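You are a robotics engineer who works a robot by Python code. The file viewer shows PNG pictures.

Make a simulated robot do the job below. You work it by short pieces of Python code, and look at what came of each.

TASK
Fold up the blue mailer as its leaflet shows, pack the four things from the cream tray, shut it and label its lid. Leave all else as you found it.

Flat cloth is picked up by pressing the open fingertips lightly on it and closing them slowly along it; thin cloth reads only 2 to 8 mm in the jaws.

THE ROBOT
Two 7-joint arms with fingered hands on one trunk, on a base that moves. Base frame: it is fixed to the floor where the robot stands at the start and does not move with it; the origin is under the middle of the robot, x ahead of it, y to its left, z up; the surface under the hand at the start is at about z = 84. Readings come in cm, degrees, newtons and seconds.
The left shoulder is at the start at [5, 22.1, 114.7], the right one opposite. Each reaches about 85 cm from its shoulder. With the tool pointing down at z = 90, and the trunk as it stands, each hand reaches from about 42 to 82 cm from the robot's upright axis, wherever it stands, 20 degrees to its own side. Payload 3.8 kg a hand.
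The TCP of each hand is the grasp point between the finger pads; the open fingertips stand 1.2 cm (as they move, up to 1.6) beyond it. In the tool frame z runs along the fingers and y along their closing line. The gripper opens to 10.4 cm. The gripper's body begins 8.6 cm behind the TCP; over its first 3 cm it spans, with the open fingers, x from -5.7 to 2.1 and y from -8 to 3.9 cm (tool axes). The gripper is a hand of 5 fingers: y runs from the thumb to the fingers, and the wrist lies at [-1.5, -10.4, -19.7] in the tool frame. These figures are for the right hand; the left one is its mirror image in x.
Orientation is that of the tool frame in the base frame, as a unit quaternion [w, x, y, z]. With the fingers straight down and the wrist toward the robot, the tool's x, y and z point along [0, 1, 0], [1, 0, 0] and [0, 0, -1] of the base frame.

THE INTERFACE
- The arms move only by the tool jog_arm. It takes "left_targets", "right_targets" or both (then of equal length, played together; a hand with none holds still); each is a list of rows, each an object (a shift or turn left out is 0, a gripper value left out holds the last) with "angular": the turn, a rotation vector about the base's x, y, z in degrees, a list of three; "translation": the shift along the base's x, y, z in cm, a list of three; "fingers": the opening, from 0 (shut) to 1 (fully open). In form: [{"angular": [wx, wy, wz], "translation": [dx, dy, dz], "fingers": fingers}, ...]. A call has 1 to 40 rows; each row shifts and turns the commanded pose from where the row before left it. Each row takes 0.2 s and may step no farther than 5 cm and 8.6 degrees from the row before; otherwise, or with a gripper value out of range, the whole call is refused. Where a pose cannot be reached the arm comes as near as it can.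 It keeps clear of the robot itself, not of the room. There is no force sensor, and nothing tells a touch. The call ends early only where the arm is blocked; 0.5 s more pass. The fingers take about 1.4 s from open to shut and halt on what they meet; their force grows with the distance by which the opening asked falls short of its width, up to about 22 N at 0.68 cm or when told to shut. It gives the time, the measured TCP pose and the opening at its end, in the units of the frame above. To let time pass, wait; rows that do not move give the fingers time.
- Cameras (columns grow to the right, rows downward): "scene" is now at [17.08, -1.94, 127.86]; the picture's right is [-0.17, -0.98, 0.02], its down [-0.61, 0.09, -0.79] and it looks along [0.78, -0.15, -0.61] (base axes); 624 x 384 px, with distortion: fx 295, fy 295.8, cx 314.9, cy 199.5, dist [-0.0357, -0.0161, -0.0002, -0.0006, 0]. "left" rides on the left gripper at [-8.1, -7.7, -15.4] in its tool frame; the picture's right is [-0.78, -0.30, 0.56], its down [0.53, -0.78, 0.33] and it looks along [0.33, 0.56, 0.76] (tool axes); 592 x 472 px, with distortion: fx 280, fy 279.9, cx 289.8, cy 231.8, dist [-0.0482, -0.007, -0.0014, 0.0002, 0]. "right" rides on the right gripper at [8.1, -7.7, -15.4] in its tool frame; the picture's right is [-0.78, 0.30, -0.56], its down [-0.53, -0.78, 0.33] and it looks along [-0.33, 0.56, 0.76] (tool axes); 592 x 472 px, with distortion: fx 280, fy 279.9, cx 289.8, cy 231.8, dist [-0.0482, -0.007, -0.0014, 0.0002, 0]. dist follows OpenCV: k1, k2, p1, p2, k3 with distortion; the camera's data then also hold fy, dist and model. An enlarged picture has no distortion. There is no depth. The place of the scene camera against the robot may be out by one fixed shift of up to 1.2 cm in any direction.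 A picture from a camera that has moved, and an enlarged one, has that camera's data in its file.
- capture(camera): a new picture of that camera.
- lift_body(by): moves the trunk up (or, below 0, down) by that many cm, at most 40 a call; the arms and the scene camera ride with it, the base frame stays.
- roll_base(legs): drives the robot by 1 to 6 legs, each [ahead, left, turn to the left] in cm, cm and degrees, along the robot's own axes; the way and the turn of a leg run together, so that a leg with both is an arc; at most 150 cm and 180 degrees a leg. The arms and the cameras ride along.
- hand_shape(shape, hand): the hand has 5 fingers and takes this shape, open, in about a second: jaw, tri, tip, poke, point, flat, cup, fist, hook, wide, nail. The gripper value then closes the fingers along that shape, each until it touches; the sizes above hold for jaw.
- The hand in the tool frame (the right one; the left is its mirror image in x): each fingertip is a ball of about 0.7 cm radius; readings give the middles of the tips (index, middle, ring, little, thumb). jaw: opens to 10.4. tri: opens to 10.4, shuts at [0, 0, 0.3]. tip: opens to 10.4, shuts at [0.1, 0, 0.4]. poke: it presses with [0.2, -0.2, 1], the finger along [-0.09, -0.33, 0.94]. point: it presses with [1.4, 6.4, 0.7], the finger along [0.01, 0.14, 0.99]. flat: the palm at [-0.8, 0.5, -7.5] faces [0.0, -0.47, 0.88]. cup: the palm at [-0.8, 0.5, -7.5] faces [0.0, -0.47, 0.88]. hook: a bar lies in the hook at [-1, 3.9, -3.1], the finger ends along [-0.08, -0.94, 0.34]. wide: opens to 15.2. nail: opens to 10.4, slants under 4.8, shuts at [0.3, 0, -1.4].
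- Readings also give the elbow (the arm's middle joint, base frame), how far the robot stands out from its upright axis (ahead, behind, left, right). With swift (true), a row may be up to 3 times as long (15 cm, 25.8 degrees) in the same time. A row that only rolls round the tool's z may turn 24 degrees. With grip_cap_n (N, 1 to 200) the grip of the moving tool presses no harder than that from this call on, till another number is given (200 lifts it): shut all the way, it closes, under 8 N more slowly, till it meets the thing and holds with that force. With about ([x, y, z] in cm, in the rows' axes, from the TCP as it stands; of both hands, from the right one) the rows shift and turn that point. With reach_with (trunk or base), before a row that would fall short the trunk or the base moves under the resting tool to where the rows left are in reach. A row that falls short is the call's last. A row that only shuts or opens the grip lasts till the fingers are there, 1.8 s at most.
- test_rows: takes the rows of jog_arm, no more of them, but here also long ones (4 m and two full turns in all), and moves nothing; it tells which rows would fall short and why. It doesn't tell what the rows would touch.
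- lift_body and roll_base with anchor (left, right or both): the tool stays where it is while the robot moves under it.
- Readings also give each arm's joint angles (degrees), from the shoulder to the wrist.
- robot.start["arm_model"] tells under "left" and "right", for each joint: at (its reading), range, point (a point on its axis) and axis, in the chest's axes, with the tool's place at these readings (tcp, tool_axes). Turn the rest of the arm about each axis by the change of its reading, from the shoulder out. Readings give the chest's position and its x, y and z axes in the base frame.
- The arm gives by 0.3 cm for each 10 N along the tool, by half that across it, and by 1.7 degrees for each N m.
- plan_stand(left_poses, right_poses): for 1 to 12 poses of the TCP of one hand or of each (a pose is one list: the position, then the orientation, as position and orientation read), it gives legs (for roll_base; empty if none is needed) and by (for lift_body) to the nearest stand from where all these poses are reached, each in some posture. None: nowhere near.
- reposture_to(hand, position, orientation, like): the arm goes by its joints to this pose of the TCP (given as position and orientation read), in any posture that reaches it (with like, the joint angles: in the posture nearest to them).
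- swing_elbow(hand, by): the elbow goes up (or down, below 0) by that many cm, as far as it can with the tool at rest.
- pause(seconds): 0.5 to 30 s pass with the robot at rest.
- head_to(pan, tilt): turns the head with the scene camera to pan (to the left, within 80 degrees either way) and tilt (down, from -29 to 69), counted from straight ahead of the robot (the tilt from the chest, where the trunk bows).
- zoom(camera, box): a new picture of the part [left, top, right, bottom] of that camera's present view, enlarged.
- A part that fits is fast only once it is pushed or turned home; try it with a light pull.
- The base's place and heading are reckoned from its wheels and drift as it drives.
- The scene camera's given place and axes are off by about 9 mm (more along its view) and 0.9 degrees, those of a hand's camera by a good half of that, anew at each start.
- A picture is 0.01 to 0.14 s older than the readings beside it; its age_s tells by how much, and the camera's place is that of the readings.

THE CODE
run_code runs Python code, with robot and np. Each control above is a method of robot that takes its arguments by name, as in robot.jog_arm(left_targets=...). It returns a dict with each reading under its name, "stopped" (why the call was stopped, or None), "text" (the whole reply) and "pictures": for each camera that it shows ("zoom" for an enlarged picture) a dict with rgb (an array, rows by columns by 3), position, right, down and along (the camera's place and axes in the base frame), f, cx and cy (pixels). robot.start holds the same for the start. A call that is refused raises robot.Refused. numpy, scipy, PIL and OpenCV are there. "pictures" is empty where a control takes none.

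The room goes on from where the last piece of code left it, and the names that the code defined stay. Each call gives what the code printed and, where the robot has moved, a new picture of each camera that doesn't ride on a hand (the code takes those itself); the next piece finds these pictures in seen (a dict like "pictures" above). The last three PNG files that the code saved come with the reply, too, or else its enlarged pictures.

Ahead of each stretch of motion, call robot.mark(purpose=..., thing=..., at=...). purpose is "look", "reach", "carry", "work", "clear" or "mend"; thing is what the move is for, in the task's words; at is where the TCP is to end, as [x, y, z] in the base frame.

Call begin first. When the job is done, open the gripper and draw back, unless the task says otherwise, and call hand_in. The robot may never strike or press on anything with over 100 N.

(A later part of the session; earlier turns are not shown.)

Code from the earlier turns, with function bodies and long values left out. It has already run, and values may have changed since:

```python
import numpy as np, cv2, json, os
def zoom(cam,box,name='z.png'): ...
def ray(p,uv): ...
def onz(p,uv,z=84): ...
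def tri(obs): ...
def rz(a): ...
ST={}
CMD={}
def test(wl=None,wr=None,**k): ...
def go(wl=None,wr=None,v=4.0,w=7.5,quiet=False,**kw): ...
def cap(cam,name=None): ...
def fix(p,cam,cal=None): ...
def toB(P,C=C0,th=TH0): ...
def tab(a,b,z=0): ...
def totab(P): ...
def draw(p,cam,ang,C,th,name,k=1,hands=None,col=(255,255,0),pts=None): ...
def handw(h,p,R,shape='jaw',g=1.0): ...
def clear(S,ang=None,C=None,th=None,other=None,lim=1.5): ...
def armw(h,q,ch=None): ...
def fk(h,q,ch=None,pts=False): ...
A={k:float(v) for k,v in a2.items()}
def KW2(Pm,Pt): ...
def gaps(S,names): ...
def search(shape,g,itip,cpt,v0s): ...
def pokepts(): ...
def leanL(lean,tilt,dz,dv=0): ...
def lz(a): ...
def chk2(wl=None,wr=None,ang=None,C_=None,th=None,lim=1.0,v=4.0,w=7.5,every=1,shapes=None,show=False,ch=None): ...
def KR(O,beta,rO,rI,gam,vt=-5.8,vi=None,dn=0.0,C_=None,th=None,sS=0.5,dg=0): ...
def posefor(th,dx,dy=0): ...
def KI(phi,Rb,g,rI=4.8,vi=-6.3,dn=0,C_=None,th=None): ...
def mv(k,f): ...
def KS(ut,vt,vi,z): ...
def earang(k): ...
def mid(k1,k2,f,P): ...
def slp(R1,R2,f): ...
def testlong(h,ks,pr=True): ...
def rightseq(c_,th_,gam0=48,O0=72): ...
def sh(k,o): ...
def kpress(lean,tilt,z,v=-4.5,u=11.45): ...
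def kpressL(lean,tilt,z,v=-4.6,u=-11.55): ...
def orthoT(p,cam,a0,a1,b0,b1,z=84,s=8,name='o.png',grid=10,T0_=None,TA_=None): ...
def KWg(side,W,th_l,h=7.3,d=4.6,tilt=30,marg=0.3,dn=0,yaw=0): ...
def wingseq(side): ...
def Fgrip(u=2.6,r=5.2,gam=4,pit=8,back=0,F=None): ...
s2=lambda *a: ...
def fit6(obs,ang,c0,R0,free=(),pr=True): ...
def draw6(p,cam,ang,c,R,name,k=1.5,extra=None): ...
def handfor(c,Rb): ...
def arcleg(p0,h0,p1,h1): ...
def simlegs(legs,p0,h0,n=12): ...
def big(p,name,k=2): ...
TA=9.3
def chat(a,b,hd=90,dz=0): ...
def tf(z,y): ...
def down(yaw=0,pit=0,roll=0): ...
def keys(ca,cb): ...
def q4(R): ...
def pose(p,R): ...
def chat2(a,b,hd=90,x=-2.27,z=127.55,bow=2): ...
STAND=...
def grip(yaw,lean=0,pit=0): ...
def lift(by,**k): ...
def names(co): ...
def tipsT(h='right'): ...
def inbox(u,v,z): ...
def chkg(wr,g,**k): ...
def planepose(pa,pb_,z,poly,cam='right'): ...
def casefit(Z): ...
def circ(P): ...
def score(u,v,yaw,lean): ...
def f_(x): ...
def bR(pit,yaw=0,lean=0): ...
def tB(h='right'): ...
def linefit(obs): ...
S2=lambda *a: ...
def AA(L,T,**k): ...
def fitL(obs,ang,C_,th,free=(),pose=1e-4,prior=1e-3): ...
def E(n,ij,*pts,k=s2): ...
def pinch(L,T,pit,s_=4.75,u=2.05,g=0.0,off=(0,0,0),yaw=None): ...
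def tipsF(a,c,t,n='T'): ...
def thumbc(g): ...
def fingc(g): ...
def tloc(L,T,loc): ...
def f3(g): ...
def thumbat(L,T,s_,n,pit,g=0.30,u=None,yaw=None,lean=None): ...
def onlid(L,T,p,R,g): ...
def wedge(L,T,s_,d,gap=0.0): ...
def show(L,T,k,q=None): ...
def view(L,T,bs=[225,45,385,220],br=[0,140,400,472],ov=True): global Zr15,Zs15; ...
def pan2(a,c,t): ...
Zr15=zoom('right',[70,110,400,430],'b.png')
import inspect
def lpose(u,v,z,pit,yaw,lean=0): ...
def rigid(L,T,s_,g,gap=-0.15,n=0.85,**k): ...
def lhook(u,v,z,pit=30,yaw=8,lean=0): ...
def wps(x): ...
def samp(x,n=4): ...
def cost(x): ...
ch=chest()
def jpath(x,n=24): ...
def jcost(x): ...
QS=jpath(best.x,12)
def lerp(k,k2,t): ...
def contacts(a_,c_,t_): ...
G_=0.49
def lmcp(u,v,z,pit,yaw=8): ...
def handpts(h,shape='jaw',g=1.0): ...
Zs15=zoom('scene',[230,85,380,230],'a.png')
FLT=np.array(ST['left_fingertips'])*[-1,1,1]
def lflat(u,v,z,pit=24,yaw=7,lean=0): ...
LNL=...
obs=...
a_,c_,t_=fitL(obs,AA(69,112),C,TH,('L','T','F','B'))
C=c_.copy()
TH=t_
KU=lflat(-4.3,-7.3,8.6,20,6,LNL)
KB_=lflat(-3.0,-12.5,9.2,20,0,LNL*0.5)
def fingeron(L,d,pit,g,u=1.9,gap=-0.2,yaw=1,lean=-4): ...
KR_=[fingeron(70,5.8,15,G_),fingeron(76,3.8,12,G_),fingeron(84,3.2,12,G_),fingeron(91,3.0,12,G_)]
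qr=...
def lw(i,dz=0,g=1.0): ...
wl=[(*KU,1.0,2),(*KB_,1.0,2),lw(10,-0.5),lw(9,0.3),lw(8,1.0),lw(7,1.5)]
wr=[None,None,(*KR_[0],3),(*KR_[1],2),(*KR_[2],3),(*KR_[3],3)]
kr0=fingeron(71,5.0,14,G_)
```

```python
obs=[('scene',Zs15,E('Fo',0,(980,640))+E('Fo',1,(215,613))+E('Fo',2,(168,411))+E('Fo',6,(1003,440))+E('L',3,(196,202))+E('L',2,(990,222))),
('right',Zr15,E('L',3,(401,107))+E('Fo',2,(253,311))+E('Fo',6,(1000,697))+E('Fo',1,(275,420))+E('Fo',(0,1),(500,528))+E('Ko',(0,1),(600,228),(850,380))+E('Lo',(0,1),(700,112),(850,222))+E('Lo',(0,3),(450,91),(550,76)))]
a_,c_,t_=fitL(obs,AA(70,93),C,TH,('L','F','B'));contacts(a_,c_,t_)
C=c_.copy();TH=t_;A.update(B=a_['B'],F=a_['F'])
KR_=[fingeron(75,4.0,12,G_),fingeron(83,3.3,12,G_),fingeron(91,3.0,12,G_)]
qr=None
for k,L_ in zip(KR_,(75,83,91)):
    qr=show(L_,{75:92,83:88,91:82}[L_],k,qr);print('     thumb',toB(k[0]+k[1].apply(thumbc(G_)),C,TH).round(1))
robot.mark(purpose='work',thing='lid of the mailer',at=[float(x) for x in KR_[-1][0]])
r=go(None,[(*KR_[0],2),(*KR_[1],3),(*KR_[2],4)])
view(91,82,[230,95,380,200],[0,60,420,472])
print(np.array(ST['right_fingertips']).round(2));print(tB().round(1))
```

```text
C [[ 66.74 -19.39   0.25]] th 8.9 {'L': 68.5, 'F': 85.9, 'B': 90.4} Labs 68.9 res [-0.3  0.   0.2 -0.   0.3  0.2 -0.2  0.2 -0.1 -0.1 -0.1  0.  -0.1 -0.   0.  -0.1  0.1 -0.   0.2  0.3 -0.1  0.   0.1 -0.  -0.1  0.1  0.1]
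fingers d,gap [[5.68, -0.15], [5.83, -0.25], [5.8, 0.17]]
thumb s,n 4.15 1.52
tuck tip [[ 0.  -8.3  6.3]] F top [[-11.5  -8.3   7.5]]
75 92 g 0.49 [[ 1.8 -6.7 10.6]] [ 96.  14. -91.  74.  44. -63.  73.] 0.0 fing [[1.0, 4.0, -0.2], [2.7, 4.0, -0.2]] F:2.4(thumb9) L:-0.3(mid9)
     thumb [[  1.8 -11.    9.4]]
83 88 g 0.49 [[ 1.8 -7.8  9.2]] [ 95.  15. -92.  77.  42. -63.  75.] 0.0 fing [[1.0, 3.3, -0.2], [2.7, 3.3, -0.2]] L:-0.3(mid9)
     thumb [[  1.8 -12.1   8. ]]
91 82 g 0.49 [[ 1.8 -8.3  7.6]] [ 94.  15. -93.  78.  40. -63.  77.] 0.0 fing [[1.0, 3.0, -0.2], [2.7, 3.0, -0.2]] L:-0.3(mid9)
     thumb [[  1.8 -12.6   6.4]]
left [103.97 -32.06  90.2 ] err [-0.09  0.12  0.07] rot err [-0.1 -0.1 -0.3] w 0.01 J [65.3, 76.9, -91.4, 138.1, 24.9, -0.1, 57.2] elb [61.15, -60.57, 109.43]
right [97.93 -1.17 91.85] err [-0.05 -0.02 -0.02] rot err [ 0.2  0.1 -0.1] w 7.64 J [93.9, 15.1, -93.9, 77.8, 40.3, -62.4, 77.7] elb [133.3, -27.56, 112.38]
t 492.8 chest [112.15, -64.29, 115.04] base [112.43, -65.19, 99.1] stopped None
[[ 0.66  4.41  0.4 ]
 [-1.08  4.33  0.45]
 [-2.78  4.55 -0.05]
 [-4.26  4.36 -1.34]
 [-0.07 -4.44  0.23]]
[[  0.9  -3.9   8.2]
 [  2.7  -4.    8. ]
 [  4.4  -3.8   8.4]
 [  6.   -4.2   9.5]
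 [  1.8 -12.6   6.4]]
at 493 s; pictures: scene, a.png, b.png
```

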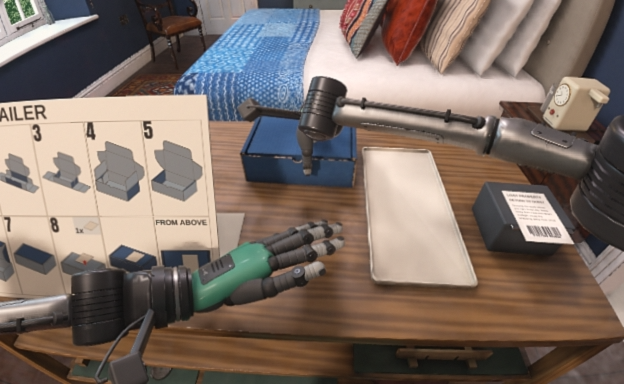

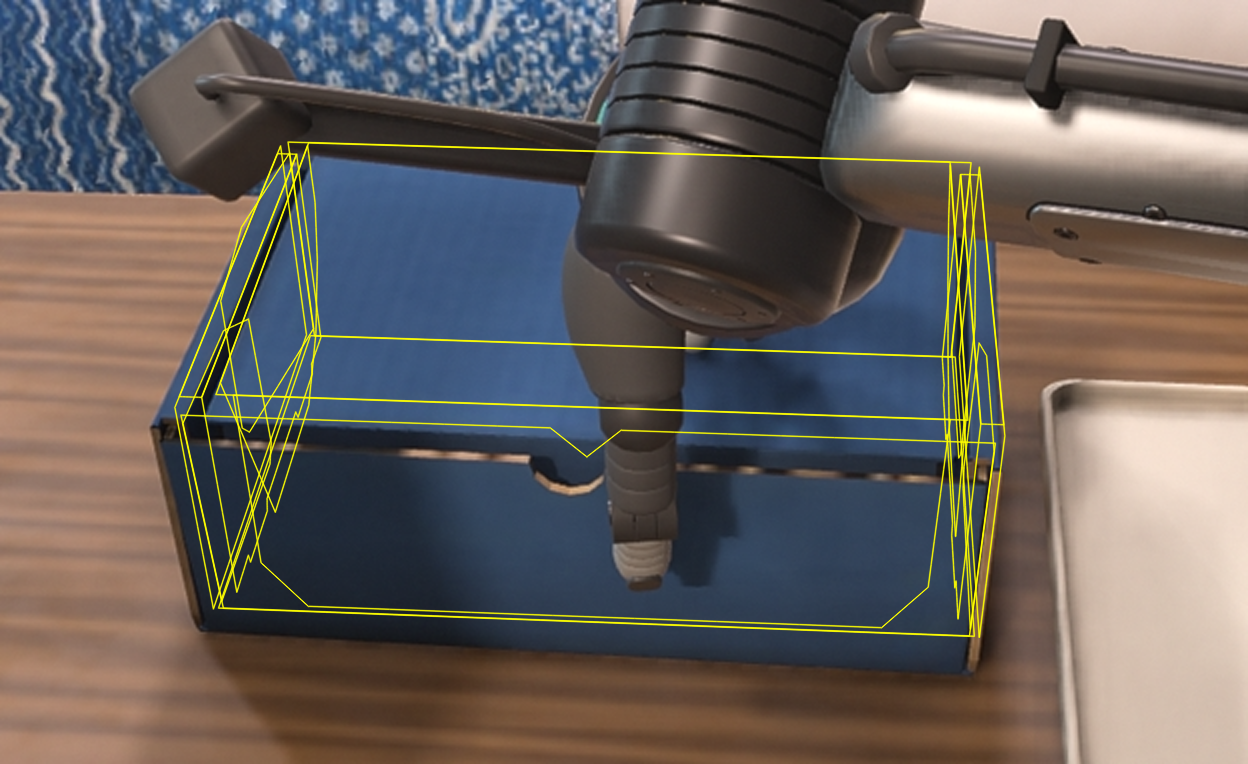

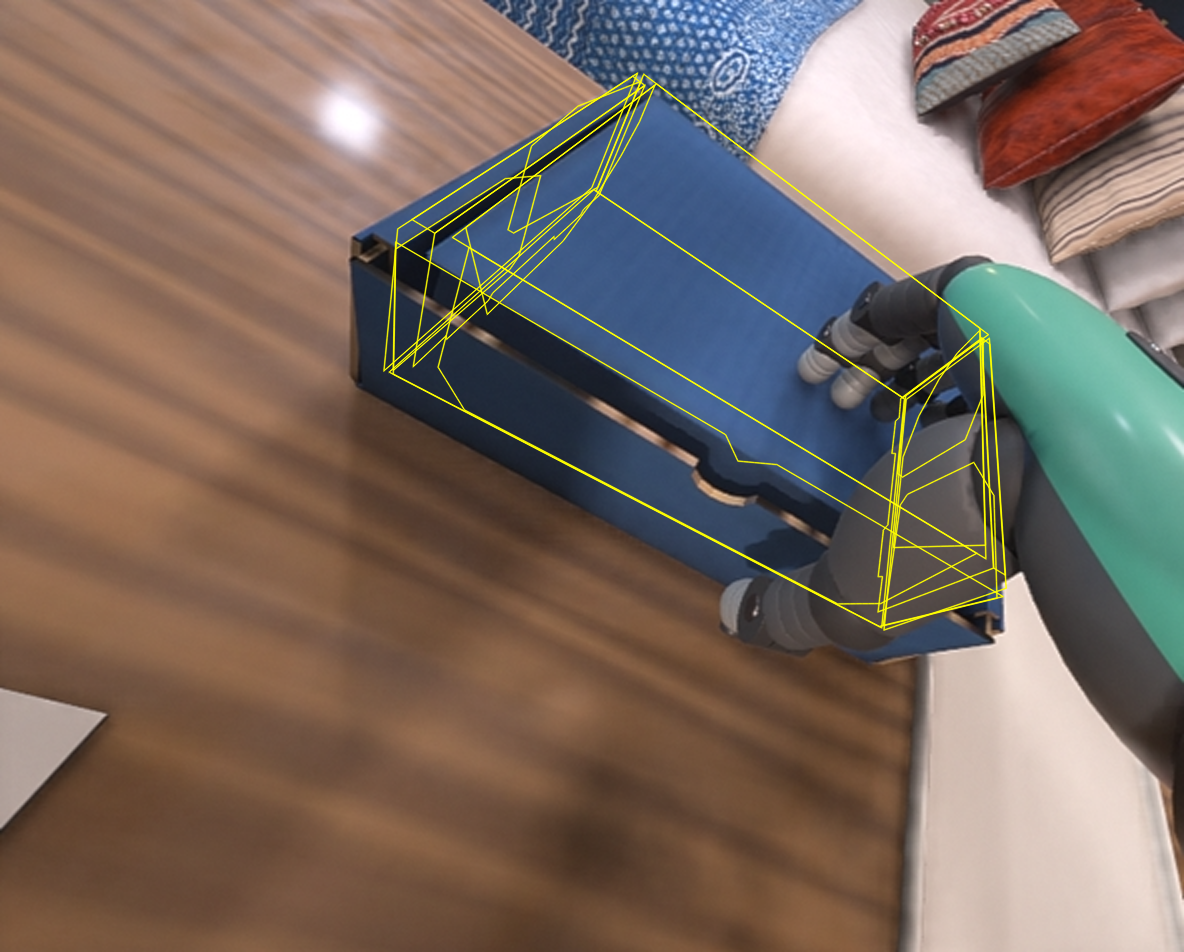

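```python
obs=[('scene',Zs15,E('Fo',0,(973,675))+E('Fo',1,(200,630))+E('Fo',2,(152,428))+E('Fo',6,(993,477))+E('Ko',(0,1),(300,424),(800,447))),
('right',Zr15,E('Fo',2,(350,259))+E('Fo',6,(993,643))+E('Fo',1,(358,384))+E('Fo',(0,1),(600,513))+E('L',3,(428,254))+E('Ko',(0,1),(550,332),(780,476))+E('Lo',(0,1),(720,140),(850,248))+E('Lo',(0,3),(500,203),(600,130)))]
a_,c_,t_=fitL(obs,AA(90,82),C,TH,('L','F','B'));contacts(a_,c_,t_)
C=c_.copy();TH=t_;A.update(B=a_['B'],F=a_['F'])
Zr15=zoom('right',[100,140,260,280],'b.png');big(Zr15,'b.png');Zs15=zoom('scene',[235,130,300,190],'a.png');big(Zs15,'a.png')
```

```text
C [[ 66.7  -20.55   0.25]] th 6.9 {'L': 92.0, 'F': 85.5, 'B': 90.8} Labs 92.8 res [-0.4 -0.   0.2 -0.   0.2  0.2 -0.2  0.1 -0.   0.1  0.  -0.1  0.2 -0.   0.2  0.2 -0.1 -0.1 -0.   0.  -0.  -0.1 -0.4  0.2  0.1]
fingers d,gap [[4.25, 0.14], [4.29, -0.04], [4.53, 0.36]]
thumb s,n 0.86 4.12
tuck tip [[ 0.  -7.8 -0.1]] F top [[-11.5  -8.4   7.5]]
at 493 s; pictures: b.png, a.png
```

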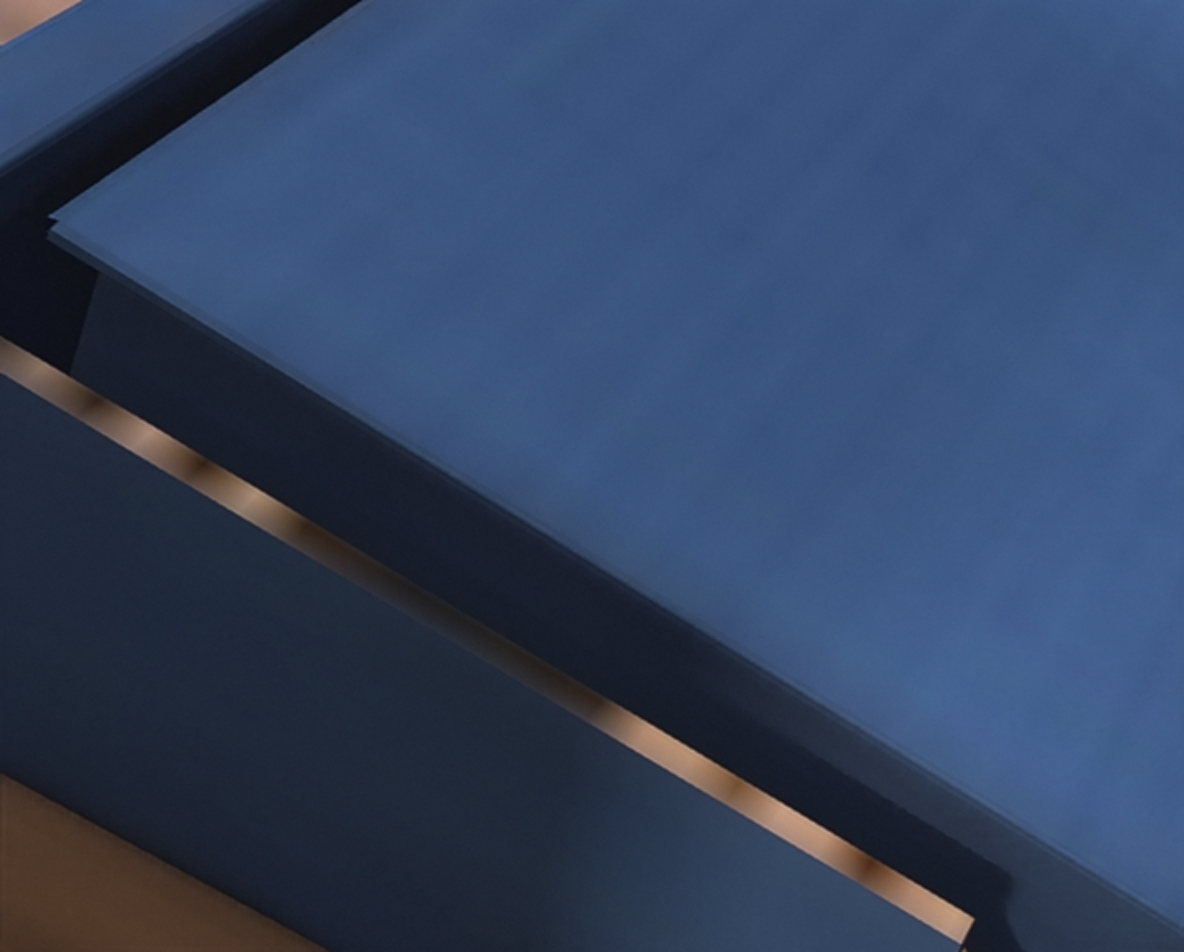

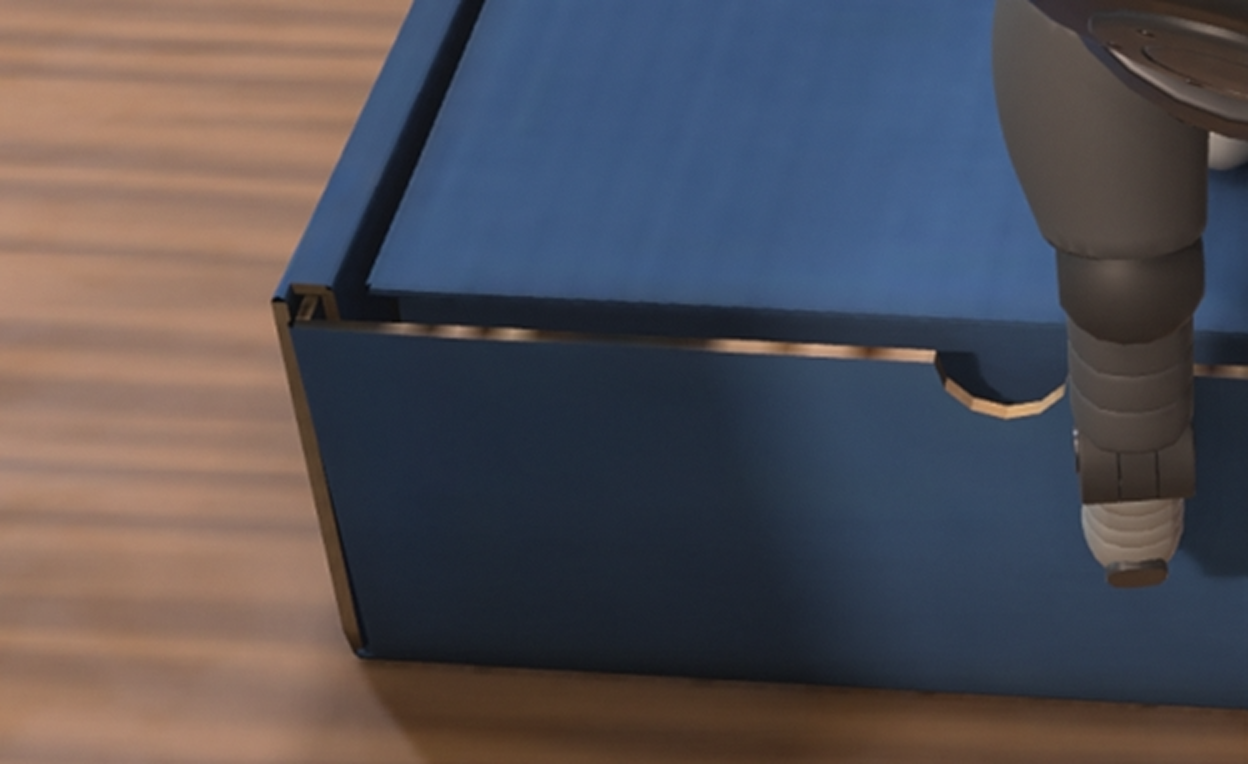

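```python
Zlab2=zoom('scene',[465,172,590,262],'a.png');big(Zlab2,'a.png')
Zlf=zoom('scene',[40,210,230,305],'b.png');big(Zlf,'b.png')
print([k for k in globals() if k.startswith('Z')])
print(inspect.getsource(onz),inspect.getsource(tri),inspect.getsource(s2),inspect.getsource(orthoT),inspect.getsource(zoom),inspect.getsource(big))
```

```text
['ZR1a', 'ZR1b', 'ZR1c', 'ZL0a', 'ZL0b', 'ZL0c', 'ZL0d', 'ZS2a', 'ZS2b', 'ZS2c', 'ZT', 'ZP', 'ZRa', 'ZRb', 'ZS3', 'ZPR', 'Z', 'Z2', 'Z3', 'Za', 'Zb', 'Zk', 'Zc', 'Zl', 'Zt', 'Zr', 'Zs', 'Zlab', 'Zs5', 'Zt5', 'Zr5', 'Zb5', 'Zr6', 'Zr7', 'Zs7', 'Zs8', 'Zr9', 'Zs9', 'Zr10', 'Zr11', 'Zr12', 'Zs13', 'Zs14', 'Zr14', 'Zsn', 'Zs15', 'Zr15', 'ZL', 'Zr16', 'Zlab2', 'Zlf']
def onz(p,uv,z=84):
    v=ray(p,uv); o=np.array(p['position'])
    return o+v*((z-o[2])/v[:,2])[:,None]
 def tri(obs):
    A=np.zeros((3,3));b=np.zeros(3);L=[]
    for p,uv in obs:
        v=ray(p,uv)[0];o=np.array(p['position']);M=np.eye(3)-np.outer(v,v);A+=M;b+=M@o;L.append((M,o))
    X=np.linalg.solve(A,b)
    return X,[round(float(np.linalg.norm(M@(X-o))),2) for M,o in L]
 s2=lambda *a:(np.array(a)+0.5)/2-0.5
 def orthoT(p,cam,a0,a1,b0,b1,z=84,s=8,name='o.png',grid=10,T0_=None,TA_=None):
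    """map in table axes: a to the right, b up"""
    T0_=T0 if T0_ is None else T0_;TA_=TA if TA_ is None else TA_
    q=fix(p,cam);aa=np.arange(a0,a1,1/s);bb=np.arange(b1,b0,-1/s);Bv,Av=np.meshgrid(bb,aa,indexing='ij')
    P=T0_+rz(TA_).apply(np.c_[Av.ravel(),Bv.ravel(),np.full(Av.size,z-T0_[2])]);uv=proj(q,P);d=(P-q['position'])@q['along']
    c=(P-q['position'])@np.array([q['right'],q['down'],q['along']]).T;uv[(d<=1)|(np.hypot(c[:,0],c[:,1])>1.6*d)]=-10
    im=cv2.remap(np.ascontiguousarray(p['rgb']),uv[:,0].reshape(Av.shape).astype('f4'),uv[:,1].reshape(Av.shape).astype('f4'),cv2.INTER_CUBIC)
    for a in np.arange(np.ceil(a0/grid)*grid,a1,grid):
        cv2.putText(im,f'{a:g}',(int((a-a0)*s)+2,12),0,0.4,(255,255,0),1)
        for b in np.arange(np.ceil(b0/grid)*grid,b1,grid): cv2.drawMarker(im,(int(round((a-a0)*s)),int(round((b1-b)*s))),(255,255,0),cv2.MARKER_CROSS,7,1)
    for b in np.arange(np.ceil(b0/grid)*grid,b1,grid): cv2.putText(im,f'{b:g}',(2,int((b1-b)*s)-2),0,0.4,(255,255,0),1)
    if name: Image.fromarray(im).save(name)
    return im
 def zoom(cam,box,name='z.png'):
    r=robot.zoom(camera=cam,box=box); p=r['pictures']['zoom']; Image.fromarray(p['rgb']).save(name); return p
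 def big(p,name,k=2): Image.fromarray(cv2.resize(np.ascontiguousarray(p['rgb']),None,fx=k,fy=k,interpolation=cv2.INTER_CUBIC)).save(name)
at 493 s; pictures: a.png, b.png
```

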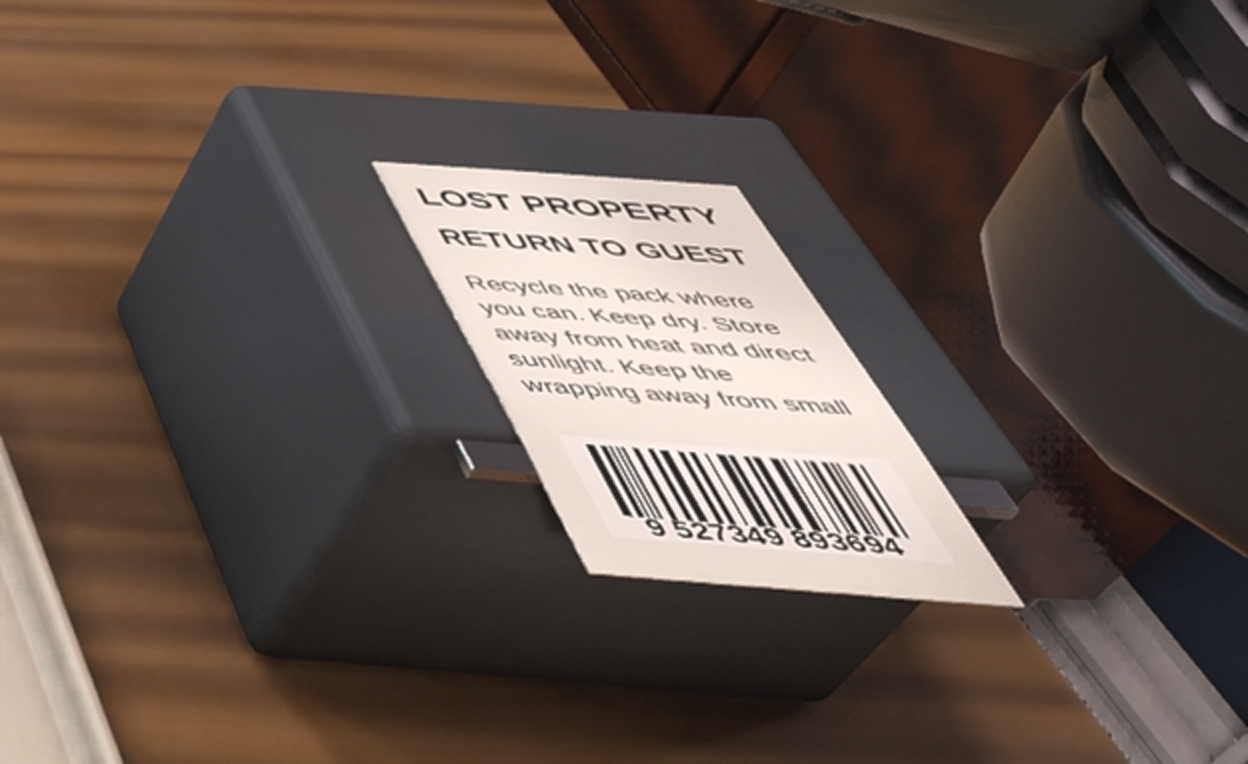

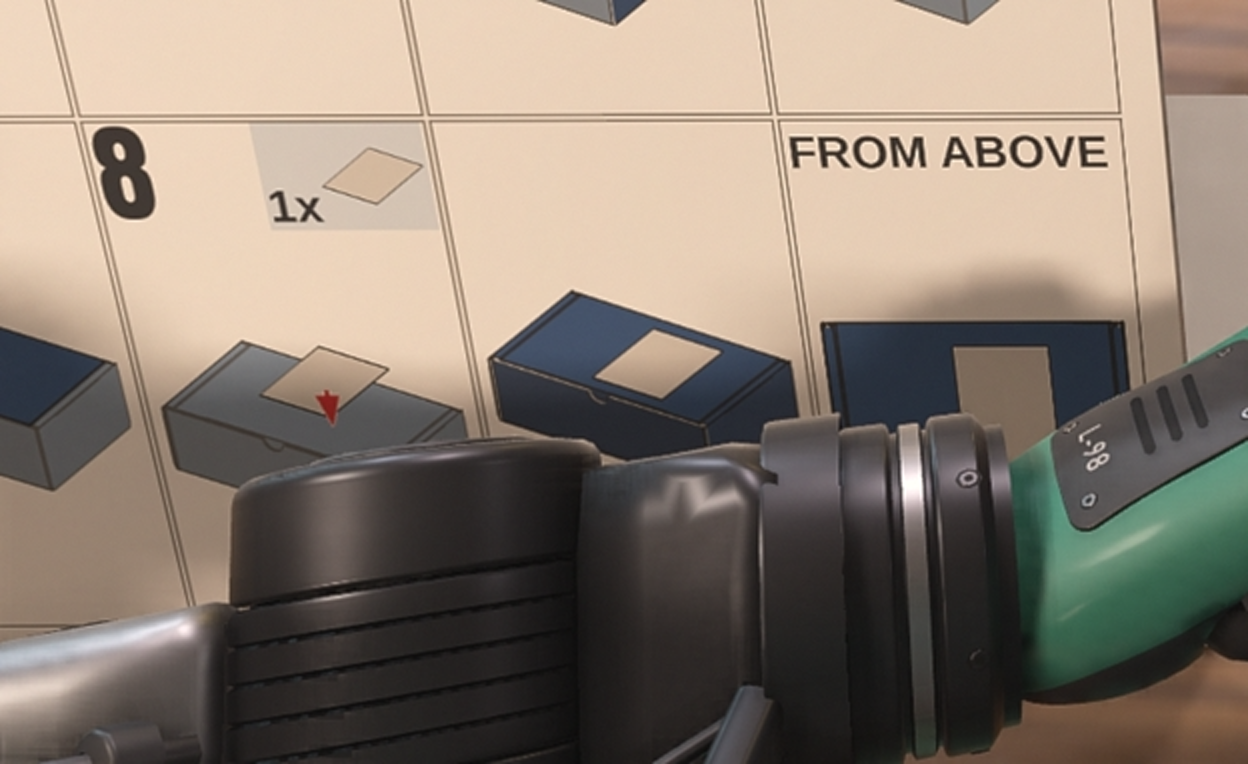

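```python
q=fix(Zlab2,'scene')
for bot,top in [((255,655),(398,440)),((118,305),(235,88)),((828,700),(1032,482))]:
    Pb=onz(q,[s2(*bot)],84)[0];v=ray(q,[s2(*top)])[0];o=q['position']
    t=((Pb-o)[:2]@v[:2])/(v[:2]@v[:2]);print(totab(Pb).round(1),totab(o+t*v).round(1))
for zt in(91.5,92.0,92.5):
    P=totab(onz(q,[s2(*u) for u in [(372,162),(737,186),(1023,607),(589,573)]],zt));print(zt,P.round(1).tolist(),'w',np.linalg.norm(P[0]-P[1]).round(2),np.linalg.norm(P[2]-P[3]).round(2),'l',np.linalg.norm(P[0]-P[3]).round(2),np.linalg.norm(P[1]-P[2]).round(2),'yaw',np.degrees(np.arctan2(*(P[1]-P[0]+P[2]-P[3])[[1,0]])).round(1),np.degrees(np.arctan2(*((P[0]-P[3]+P[1]-P[2])[[0,1]]*[-1,1]))).round(1))
    print('  lip',totab(onz(q,[s2(*u) for u in [(457,441),(474,472),(1018,510),(995,480)]],zt)).round(1).tolist())
```

```text
[[101.7 -44.9   0. ]] [[101.6 -44.8   7. ]]
[[102.4 -34.    0. ]] [[102.5 -34.    7.1]]
[[113.6 -45.5   0. ]] [[113.5 -45.4   7.1]]
91.5 [[104.2, -36.9, 7.5], [111.9, -37.3, 7.5], [111.0, -48.9, 7.5], [103.3, -48.5, 7.5]] w 7.72 7.64 l 11.61 11.63 yaw -3.0 -4.5
  lip [[102.4, -45.3, 7.5], [102.3, -46.1, 7.5], [112.3, -46.5, 7.5], [112.3, -45.8, 7.5]]
92.0 [[103.7, -37.5, 8.0], [111.3, -37.9, 8.0], [110.4, -49.3, 8.0], [102.9, -48.9, 8.0]] w 7.6 7.53 l 11.44 11.47 yaw -3.0 -4.5
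  lip [[101.9, -45.7, 8.0], [101.9, -46.5, 8.0], [111.7, -47.0, 8.0], [111.8, -46.2, 8.0]]
92.5 [[103.3, -38.1, 8.5], [110.7, -38.5, 8.5], [109.8, -49.7, 8.5], [102.4, -49.3, 8.5]] w 7.49 7.42 l 11.27 11.3 yaw -3.0 -4.5
  lip [[101.5, -46.2, 8.5], [101.4, -47.0, 8.5], [111.2, -47.4, 8.5], [111.2, -46.7, 8.5]]
at 493 s; pictures: none, as the robot has not moved
```

```python
STAND['disp']=np.array([tab(101.3,-45.2,7.4),tab(113.8,-45.9,7.4),tab(114.5,-34.2,7.4),tab(102,-33.5,7.4)])
STAND['dispL']=np.array([tab(101.3,-45.2,0),tab(102,-33.5,0),tab(102,-33.5,7.4),tab(101.3,-45.2,7.4)])
STAND['dispF']=np.array([tab(101.3,-45.2,0),tab(113.8,-45.9,0),tab(113.8,-45.9,7.4),tab(101.3,-45.2,7.4)])
YL=-3.7
RP=grip(YL,0,68);PPk=tab(107.25,-47.5,7.8)-RP.apply([0,0,0.35])
kst=(PPk+RP.apply([0,0,-7])+[0,0,1],RP,0.24)
p0,R0_,_=CMD['right']
kl1=(p0+[0,0,3.5]+rz(TA).apply([0.8,-0.8,0]),bR(15,1,-3),0.42)
kl2=(tab(78,-38,15),grip(-2,0,28),0.33)
kl3=(tab(97,-50,15),grip(YL,0,52),0.26)
pl5,Rl5=fk('left',QS[5],ch);kp5=(pl5+[0,0,1.3]+rz(TA).apply([0,-0.7,0]),Rl5,1.0)
wr=[kl1,kl2,kl3,kst,(PPk,RP,0.22)];wl=[lw(6,1.5),kp5,None,None,None]
chk2(wl,wr,AA(92,80),lim=3,show=False,every=2)
rt=test(wl,wr)
```

```text
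0 right [98.4 -1.5 93.6]  F:2.2(thumb9) L:1.7(mid9)
8 right [119.4 -14.2  99. ] [  96.   63. -104.  142.   -1.  -82.   97.] IK0.4/0.5 
10 right [126.3 -17.1  99. ] [  84.   77. -112.  142.  -39.  -77.  110.] IK3.7/7.7 
12 right [133.2 -19.4  97.9] [  74.   97. -115.  142.  -69.  -69.  129.] IK2.1/7.5 
16 left [ 95.8 -42.2  88.3] [  89.  100. -117.  139.  -37.   30.  126.] 
16 right [139.5 -14.7  91.9] [  72.   91. -117.  126.  -75.  -74.  141.] disp:2.1(mid9) dispF:2.1(mid9)
17 rows: right hand would fall short: row 10, 11, 12, 13, 14, 15 (row 10: joint 4 at its end (1 is at the shoulder); short by 3.2 cm and 3.0 degrees; another posture of the arm reaches the last pose; with reach_with the robot looks for a place from which the rows are in reach)
left fingertips at the last pose, as now bent (base frame): [[100.3, -35.2, 93.2], [100.0, -32.9, 92.2], [98.0, -32.1, 91.0], [95.0, -32.6, 89.7], [98.1, -39.3, 95.9]]
right fingertips at the last pose, as now bent (base frame): [[138.7, -12.8, 95.8], [140.4, -12.7, 95.7], [142.2, -12.8, 96.1], [143.7, -13.9, 96.5], [139.8, -16.1, 87.6]]
at 493 s; pictures: scene
```

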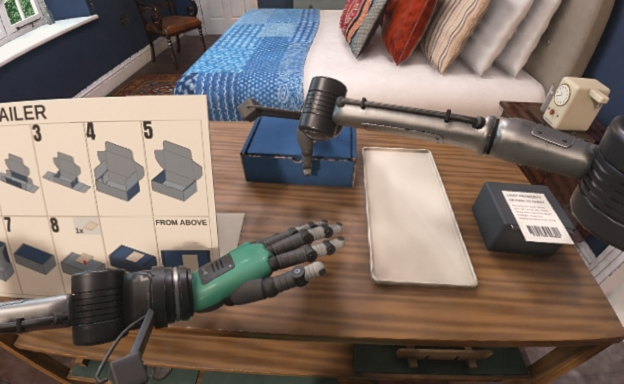

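```python
kst=(PPk+RP.apply([0,0,-4.6])+[0,0,-0.5],RP,0.24)
kl2=(tab(79,-35.5,13.5),grip(0,0,35),0.33)
kl3=(tab(91,-44,10.5),grip(-3,0,59),0.26)
kl4=(tab(99.5,-50.6,9.0),grip(YL,0,68),0.24)
wr=[kl1,kl2,kl3,kl4,kst,(PPk,RP,0.22)];wl=[lw(6,1.5),kp5,None,None,None,None]
chk2(wl,wr,AA(92,80),lim=3.5,show=False,every=1)
rt=test(wl,wr)
```

```text
0 right [98.4 -1.5 93.6]  F:2.2(thumb9) L:1.7(mid9)
1 right [98.9 -1.8 95.4]  board:2.8(cam) F:3.0(thumb9)
16 left [ 95.8 -42.2  88.3] [  94.  100. -122.  139.  -38.   31.  127.] 
16 right [139.5 -14.7  91.9] [  80.   92. -125.  126.  -75.  -74.  141.] disp:2.1(mid9) dispF:2.1(mid9)
17 rows: every row is in reach
left fingertips at the last pose, as now bent (base frame): [[100.3, -35.2, 93.2], [100.0, -32.9, 92.2], [98.0, -32.1, 91.0], [95.0, -32.6, 89.7], [98.1, -39.3, 95.9]]
right fingertips at the last pose, as now bent (base frame): [[138.7, -12.8, 95.8], [140.4, -12.6, 95.7], [142.2, -12.8, 96.1], [143.7, -13.9, 96.5], [139.8, -16.1, 87.6]]
at 493 s; pictures: scene
```

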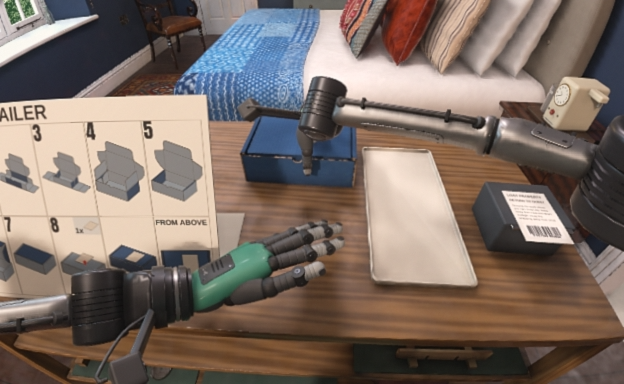

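```python
robot.mark(purpose='work',thing='lid of the mailer',at=[float(x) for x in p0-[0,0,0.3]])
r=go(None,[(p0-[0,0,0.3],None,None,2)]);print(tB().round(1))
kl1=(p0+[0,0,3.5]+rz(TA).apply([1.8,-0.8,0]),bR(15,2,-3),0.42)
robot.mark(purpose='clear',thing='lid of the mailer',at=[float(x) for x in kl1[0]])
r=go([lw(6,1.5),kp5],[(p0+[0,0,1.2],None,None,2),(*kl1,2)])
view(92,80,[230,95,380,200],[0,60,420,472])
Zlf=zoom('scene',[140,215,230,295],'c.png');big(Zlf,'c.png')
```

```text
left [103.98 -32.09  90.21] err [-0.08  0.09  0.08] rot err [-0.1 -0.1 -0.3] w 0.01 J [65.3, 76.9, -91.4, 138.1, 24.9, -0.1, 57.2] elb [60.99, -60.63, 109.65]
right [98.08 -1.11 91.79] err [0.1  0.04 0.22] rot err [ 0.3 -0.  -0.2] w 7.7 J [93.8, 15.2, -93.9, 78.0, 39.9, -62.5, 78.0] elb [133.13, -27.82, 112.06]
t 493.4 chest [112.17, -64.33, 115.04] base [112.43, -65.19, 99.1] stopped None
[[  1.2  -2.7   8.1]
 [  3.   -2.7   7.9]
 [  4.7  -2.4   8.4]
 [  6.3  -2.8   9.5]
 [  2.4 -11.3   6.4]]
left [ 95.82 -42.2   88.38] err [ 0.03 -0.05  0.13] rot err [ 0.2 -0.3  0.1] w 0.01 J [104.8, 101.8, -132.6, 139.4, -42.2, 31.8, 129.9] elb [61.97, -72.54, 112.51]
right [100.    -1.66  95.2 ] err [ 0.11 -0.01 -0.17] rot err [ 0.2  0.2 -0.3] w 6.08 J [96.4, 19.4, -93.3, 85.3, 38.4, -66.7, 80.0] elb [135.55, -27.52, 113.6]
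t 494.9 chest [112.17, -64.35, 115.41] base [112.43, -65.2, 99.1] stopped None
at 495 s; pictures: scene, a.png, b.png, c.png
```

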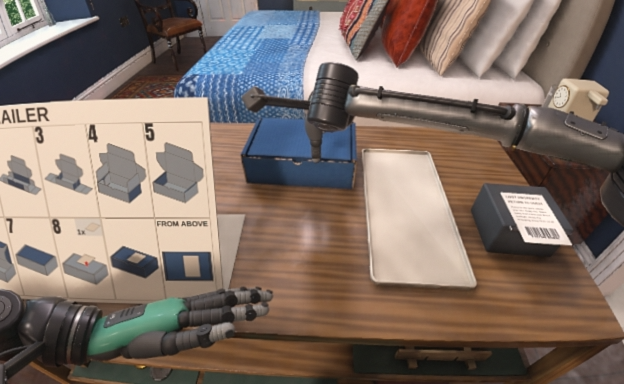

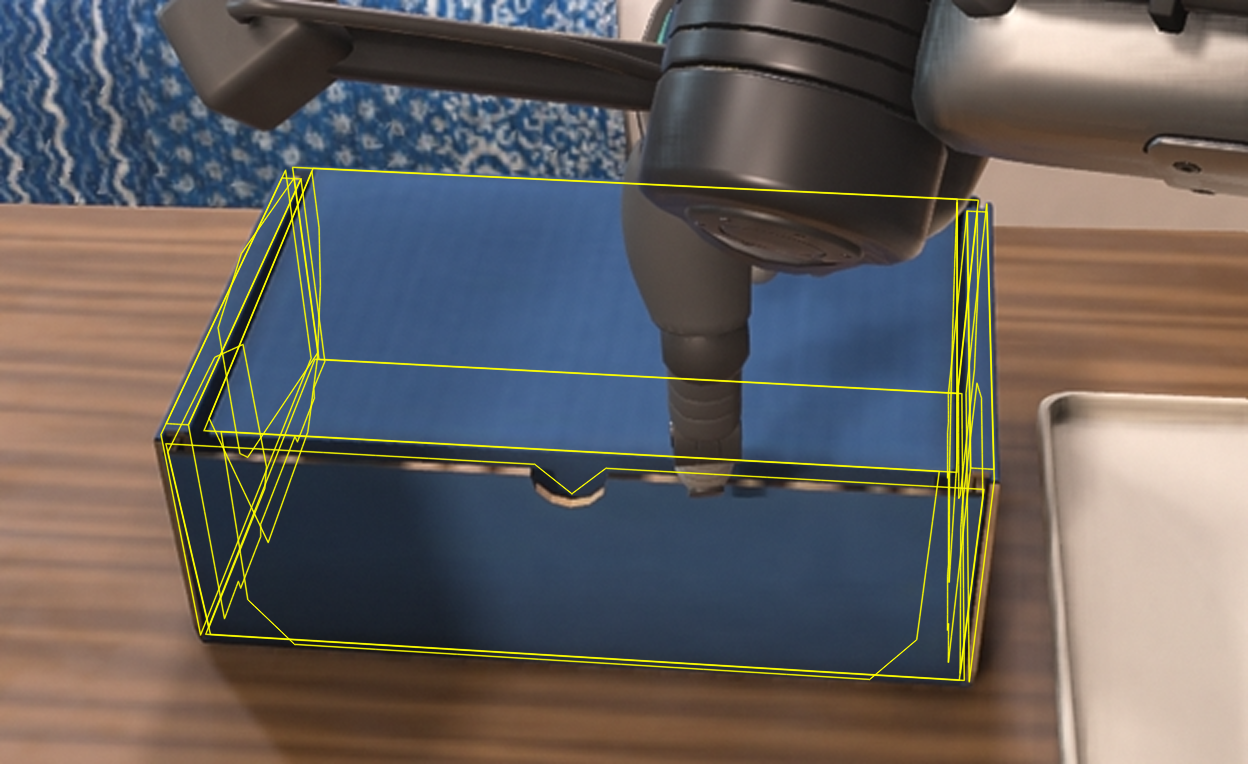

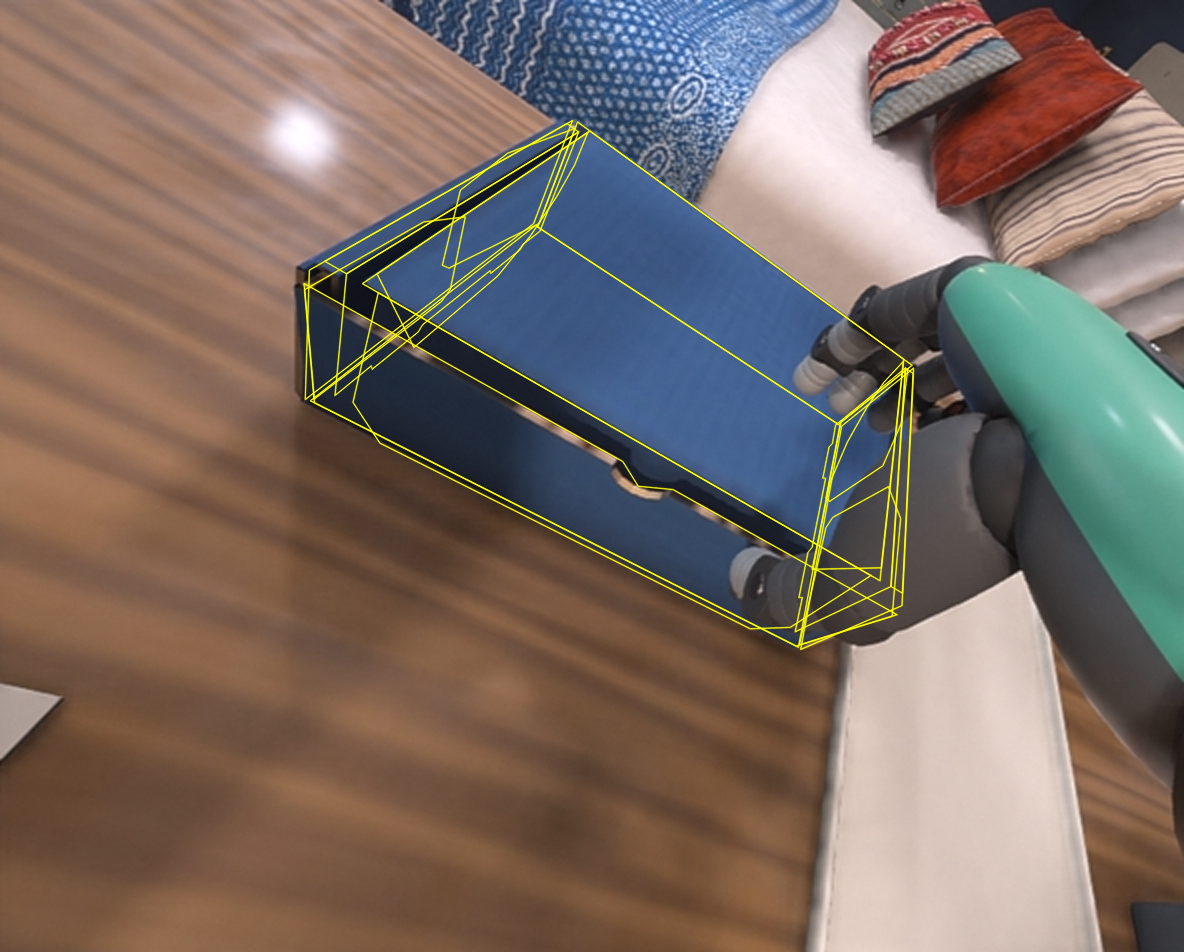

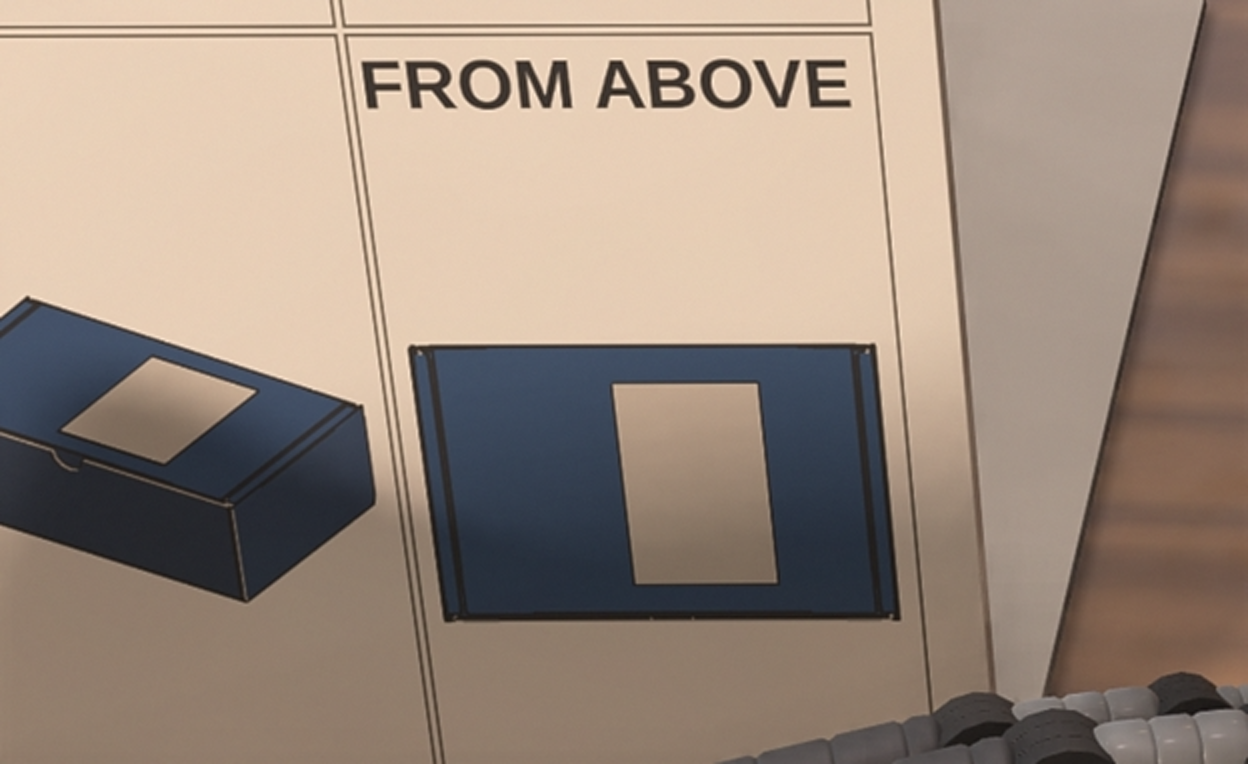

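```python
Hm=cv2.getPerspectiveTransform(np.float32([[410,346],[875,345],[900,619],[446,621]]),np.float32([[-12.05,8.05],[12.05,8.05],[12.05,-8.05],[-12.05,-8.05]]))
LT=cv2.perspectiveTransform(np.float32([[[612,383],[759,383],[778,583],[635,584]]]),Hm)[0];print(LT.round(2),LT.mean(0).round(2))
robot.mark(purpose='reach',thing='label on its dispenser',at=[float(x) for x in kst[0]])
r=go(None,[kl2,kl3,kl4,kst])
Rv=cap('right');big(Rv,'b.png')
Zs15=zoom('scene',[230,95,380,200],'a.png');draw(Zs15,'scene',AA(92,80),C,TH,'a.png',k=2)
print(np.array(ST['right_fingertips']).round(2))
```

```text
[[-1.82  5.9 ]
 [ 5.82  5.88]
 [ 5.75 -5.86]
 [-1.82 -5.89]] [1.98 0.01]
left [ 95.91 -42.24  88.27] err [ 0.12 -0.09  0.02] rot err [ 0.  -0.1 -0.1] w 0.01 J [102.7, 102.0, -129.6, 140.0, -42.3, 32.2, 130.7] elb [61.79, -72.17, 112.09]
right [140.05 -19.01  92.93] err [ 0.12 -0.03 -0.22] rot err [ 0.1 -0.2 -0.4] w 3.77 J [74.3, 99.0, -123.6, 133.4, -80.3, -75.1, 140.4] elb [162.54, -54.68, 113.62]
t 498.4 chest [112.25, -64.28, 114.93] base [112.43, -65.19, 99.1] stopped None
[[ 0.66  2.64  0.38]
 [-1.09  2.47  0.28]
 [-2.83  2.62 -0.02]
 [-4.23  2.79 -1.26]
 [ 0.04 -2.63  0.26]]
at 498 s; pictures: scene, b.png, a.png
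```

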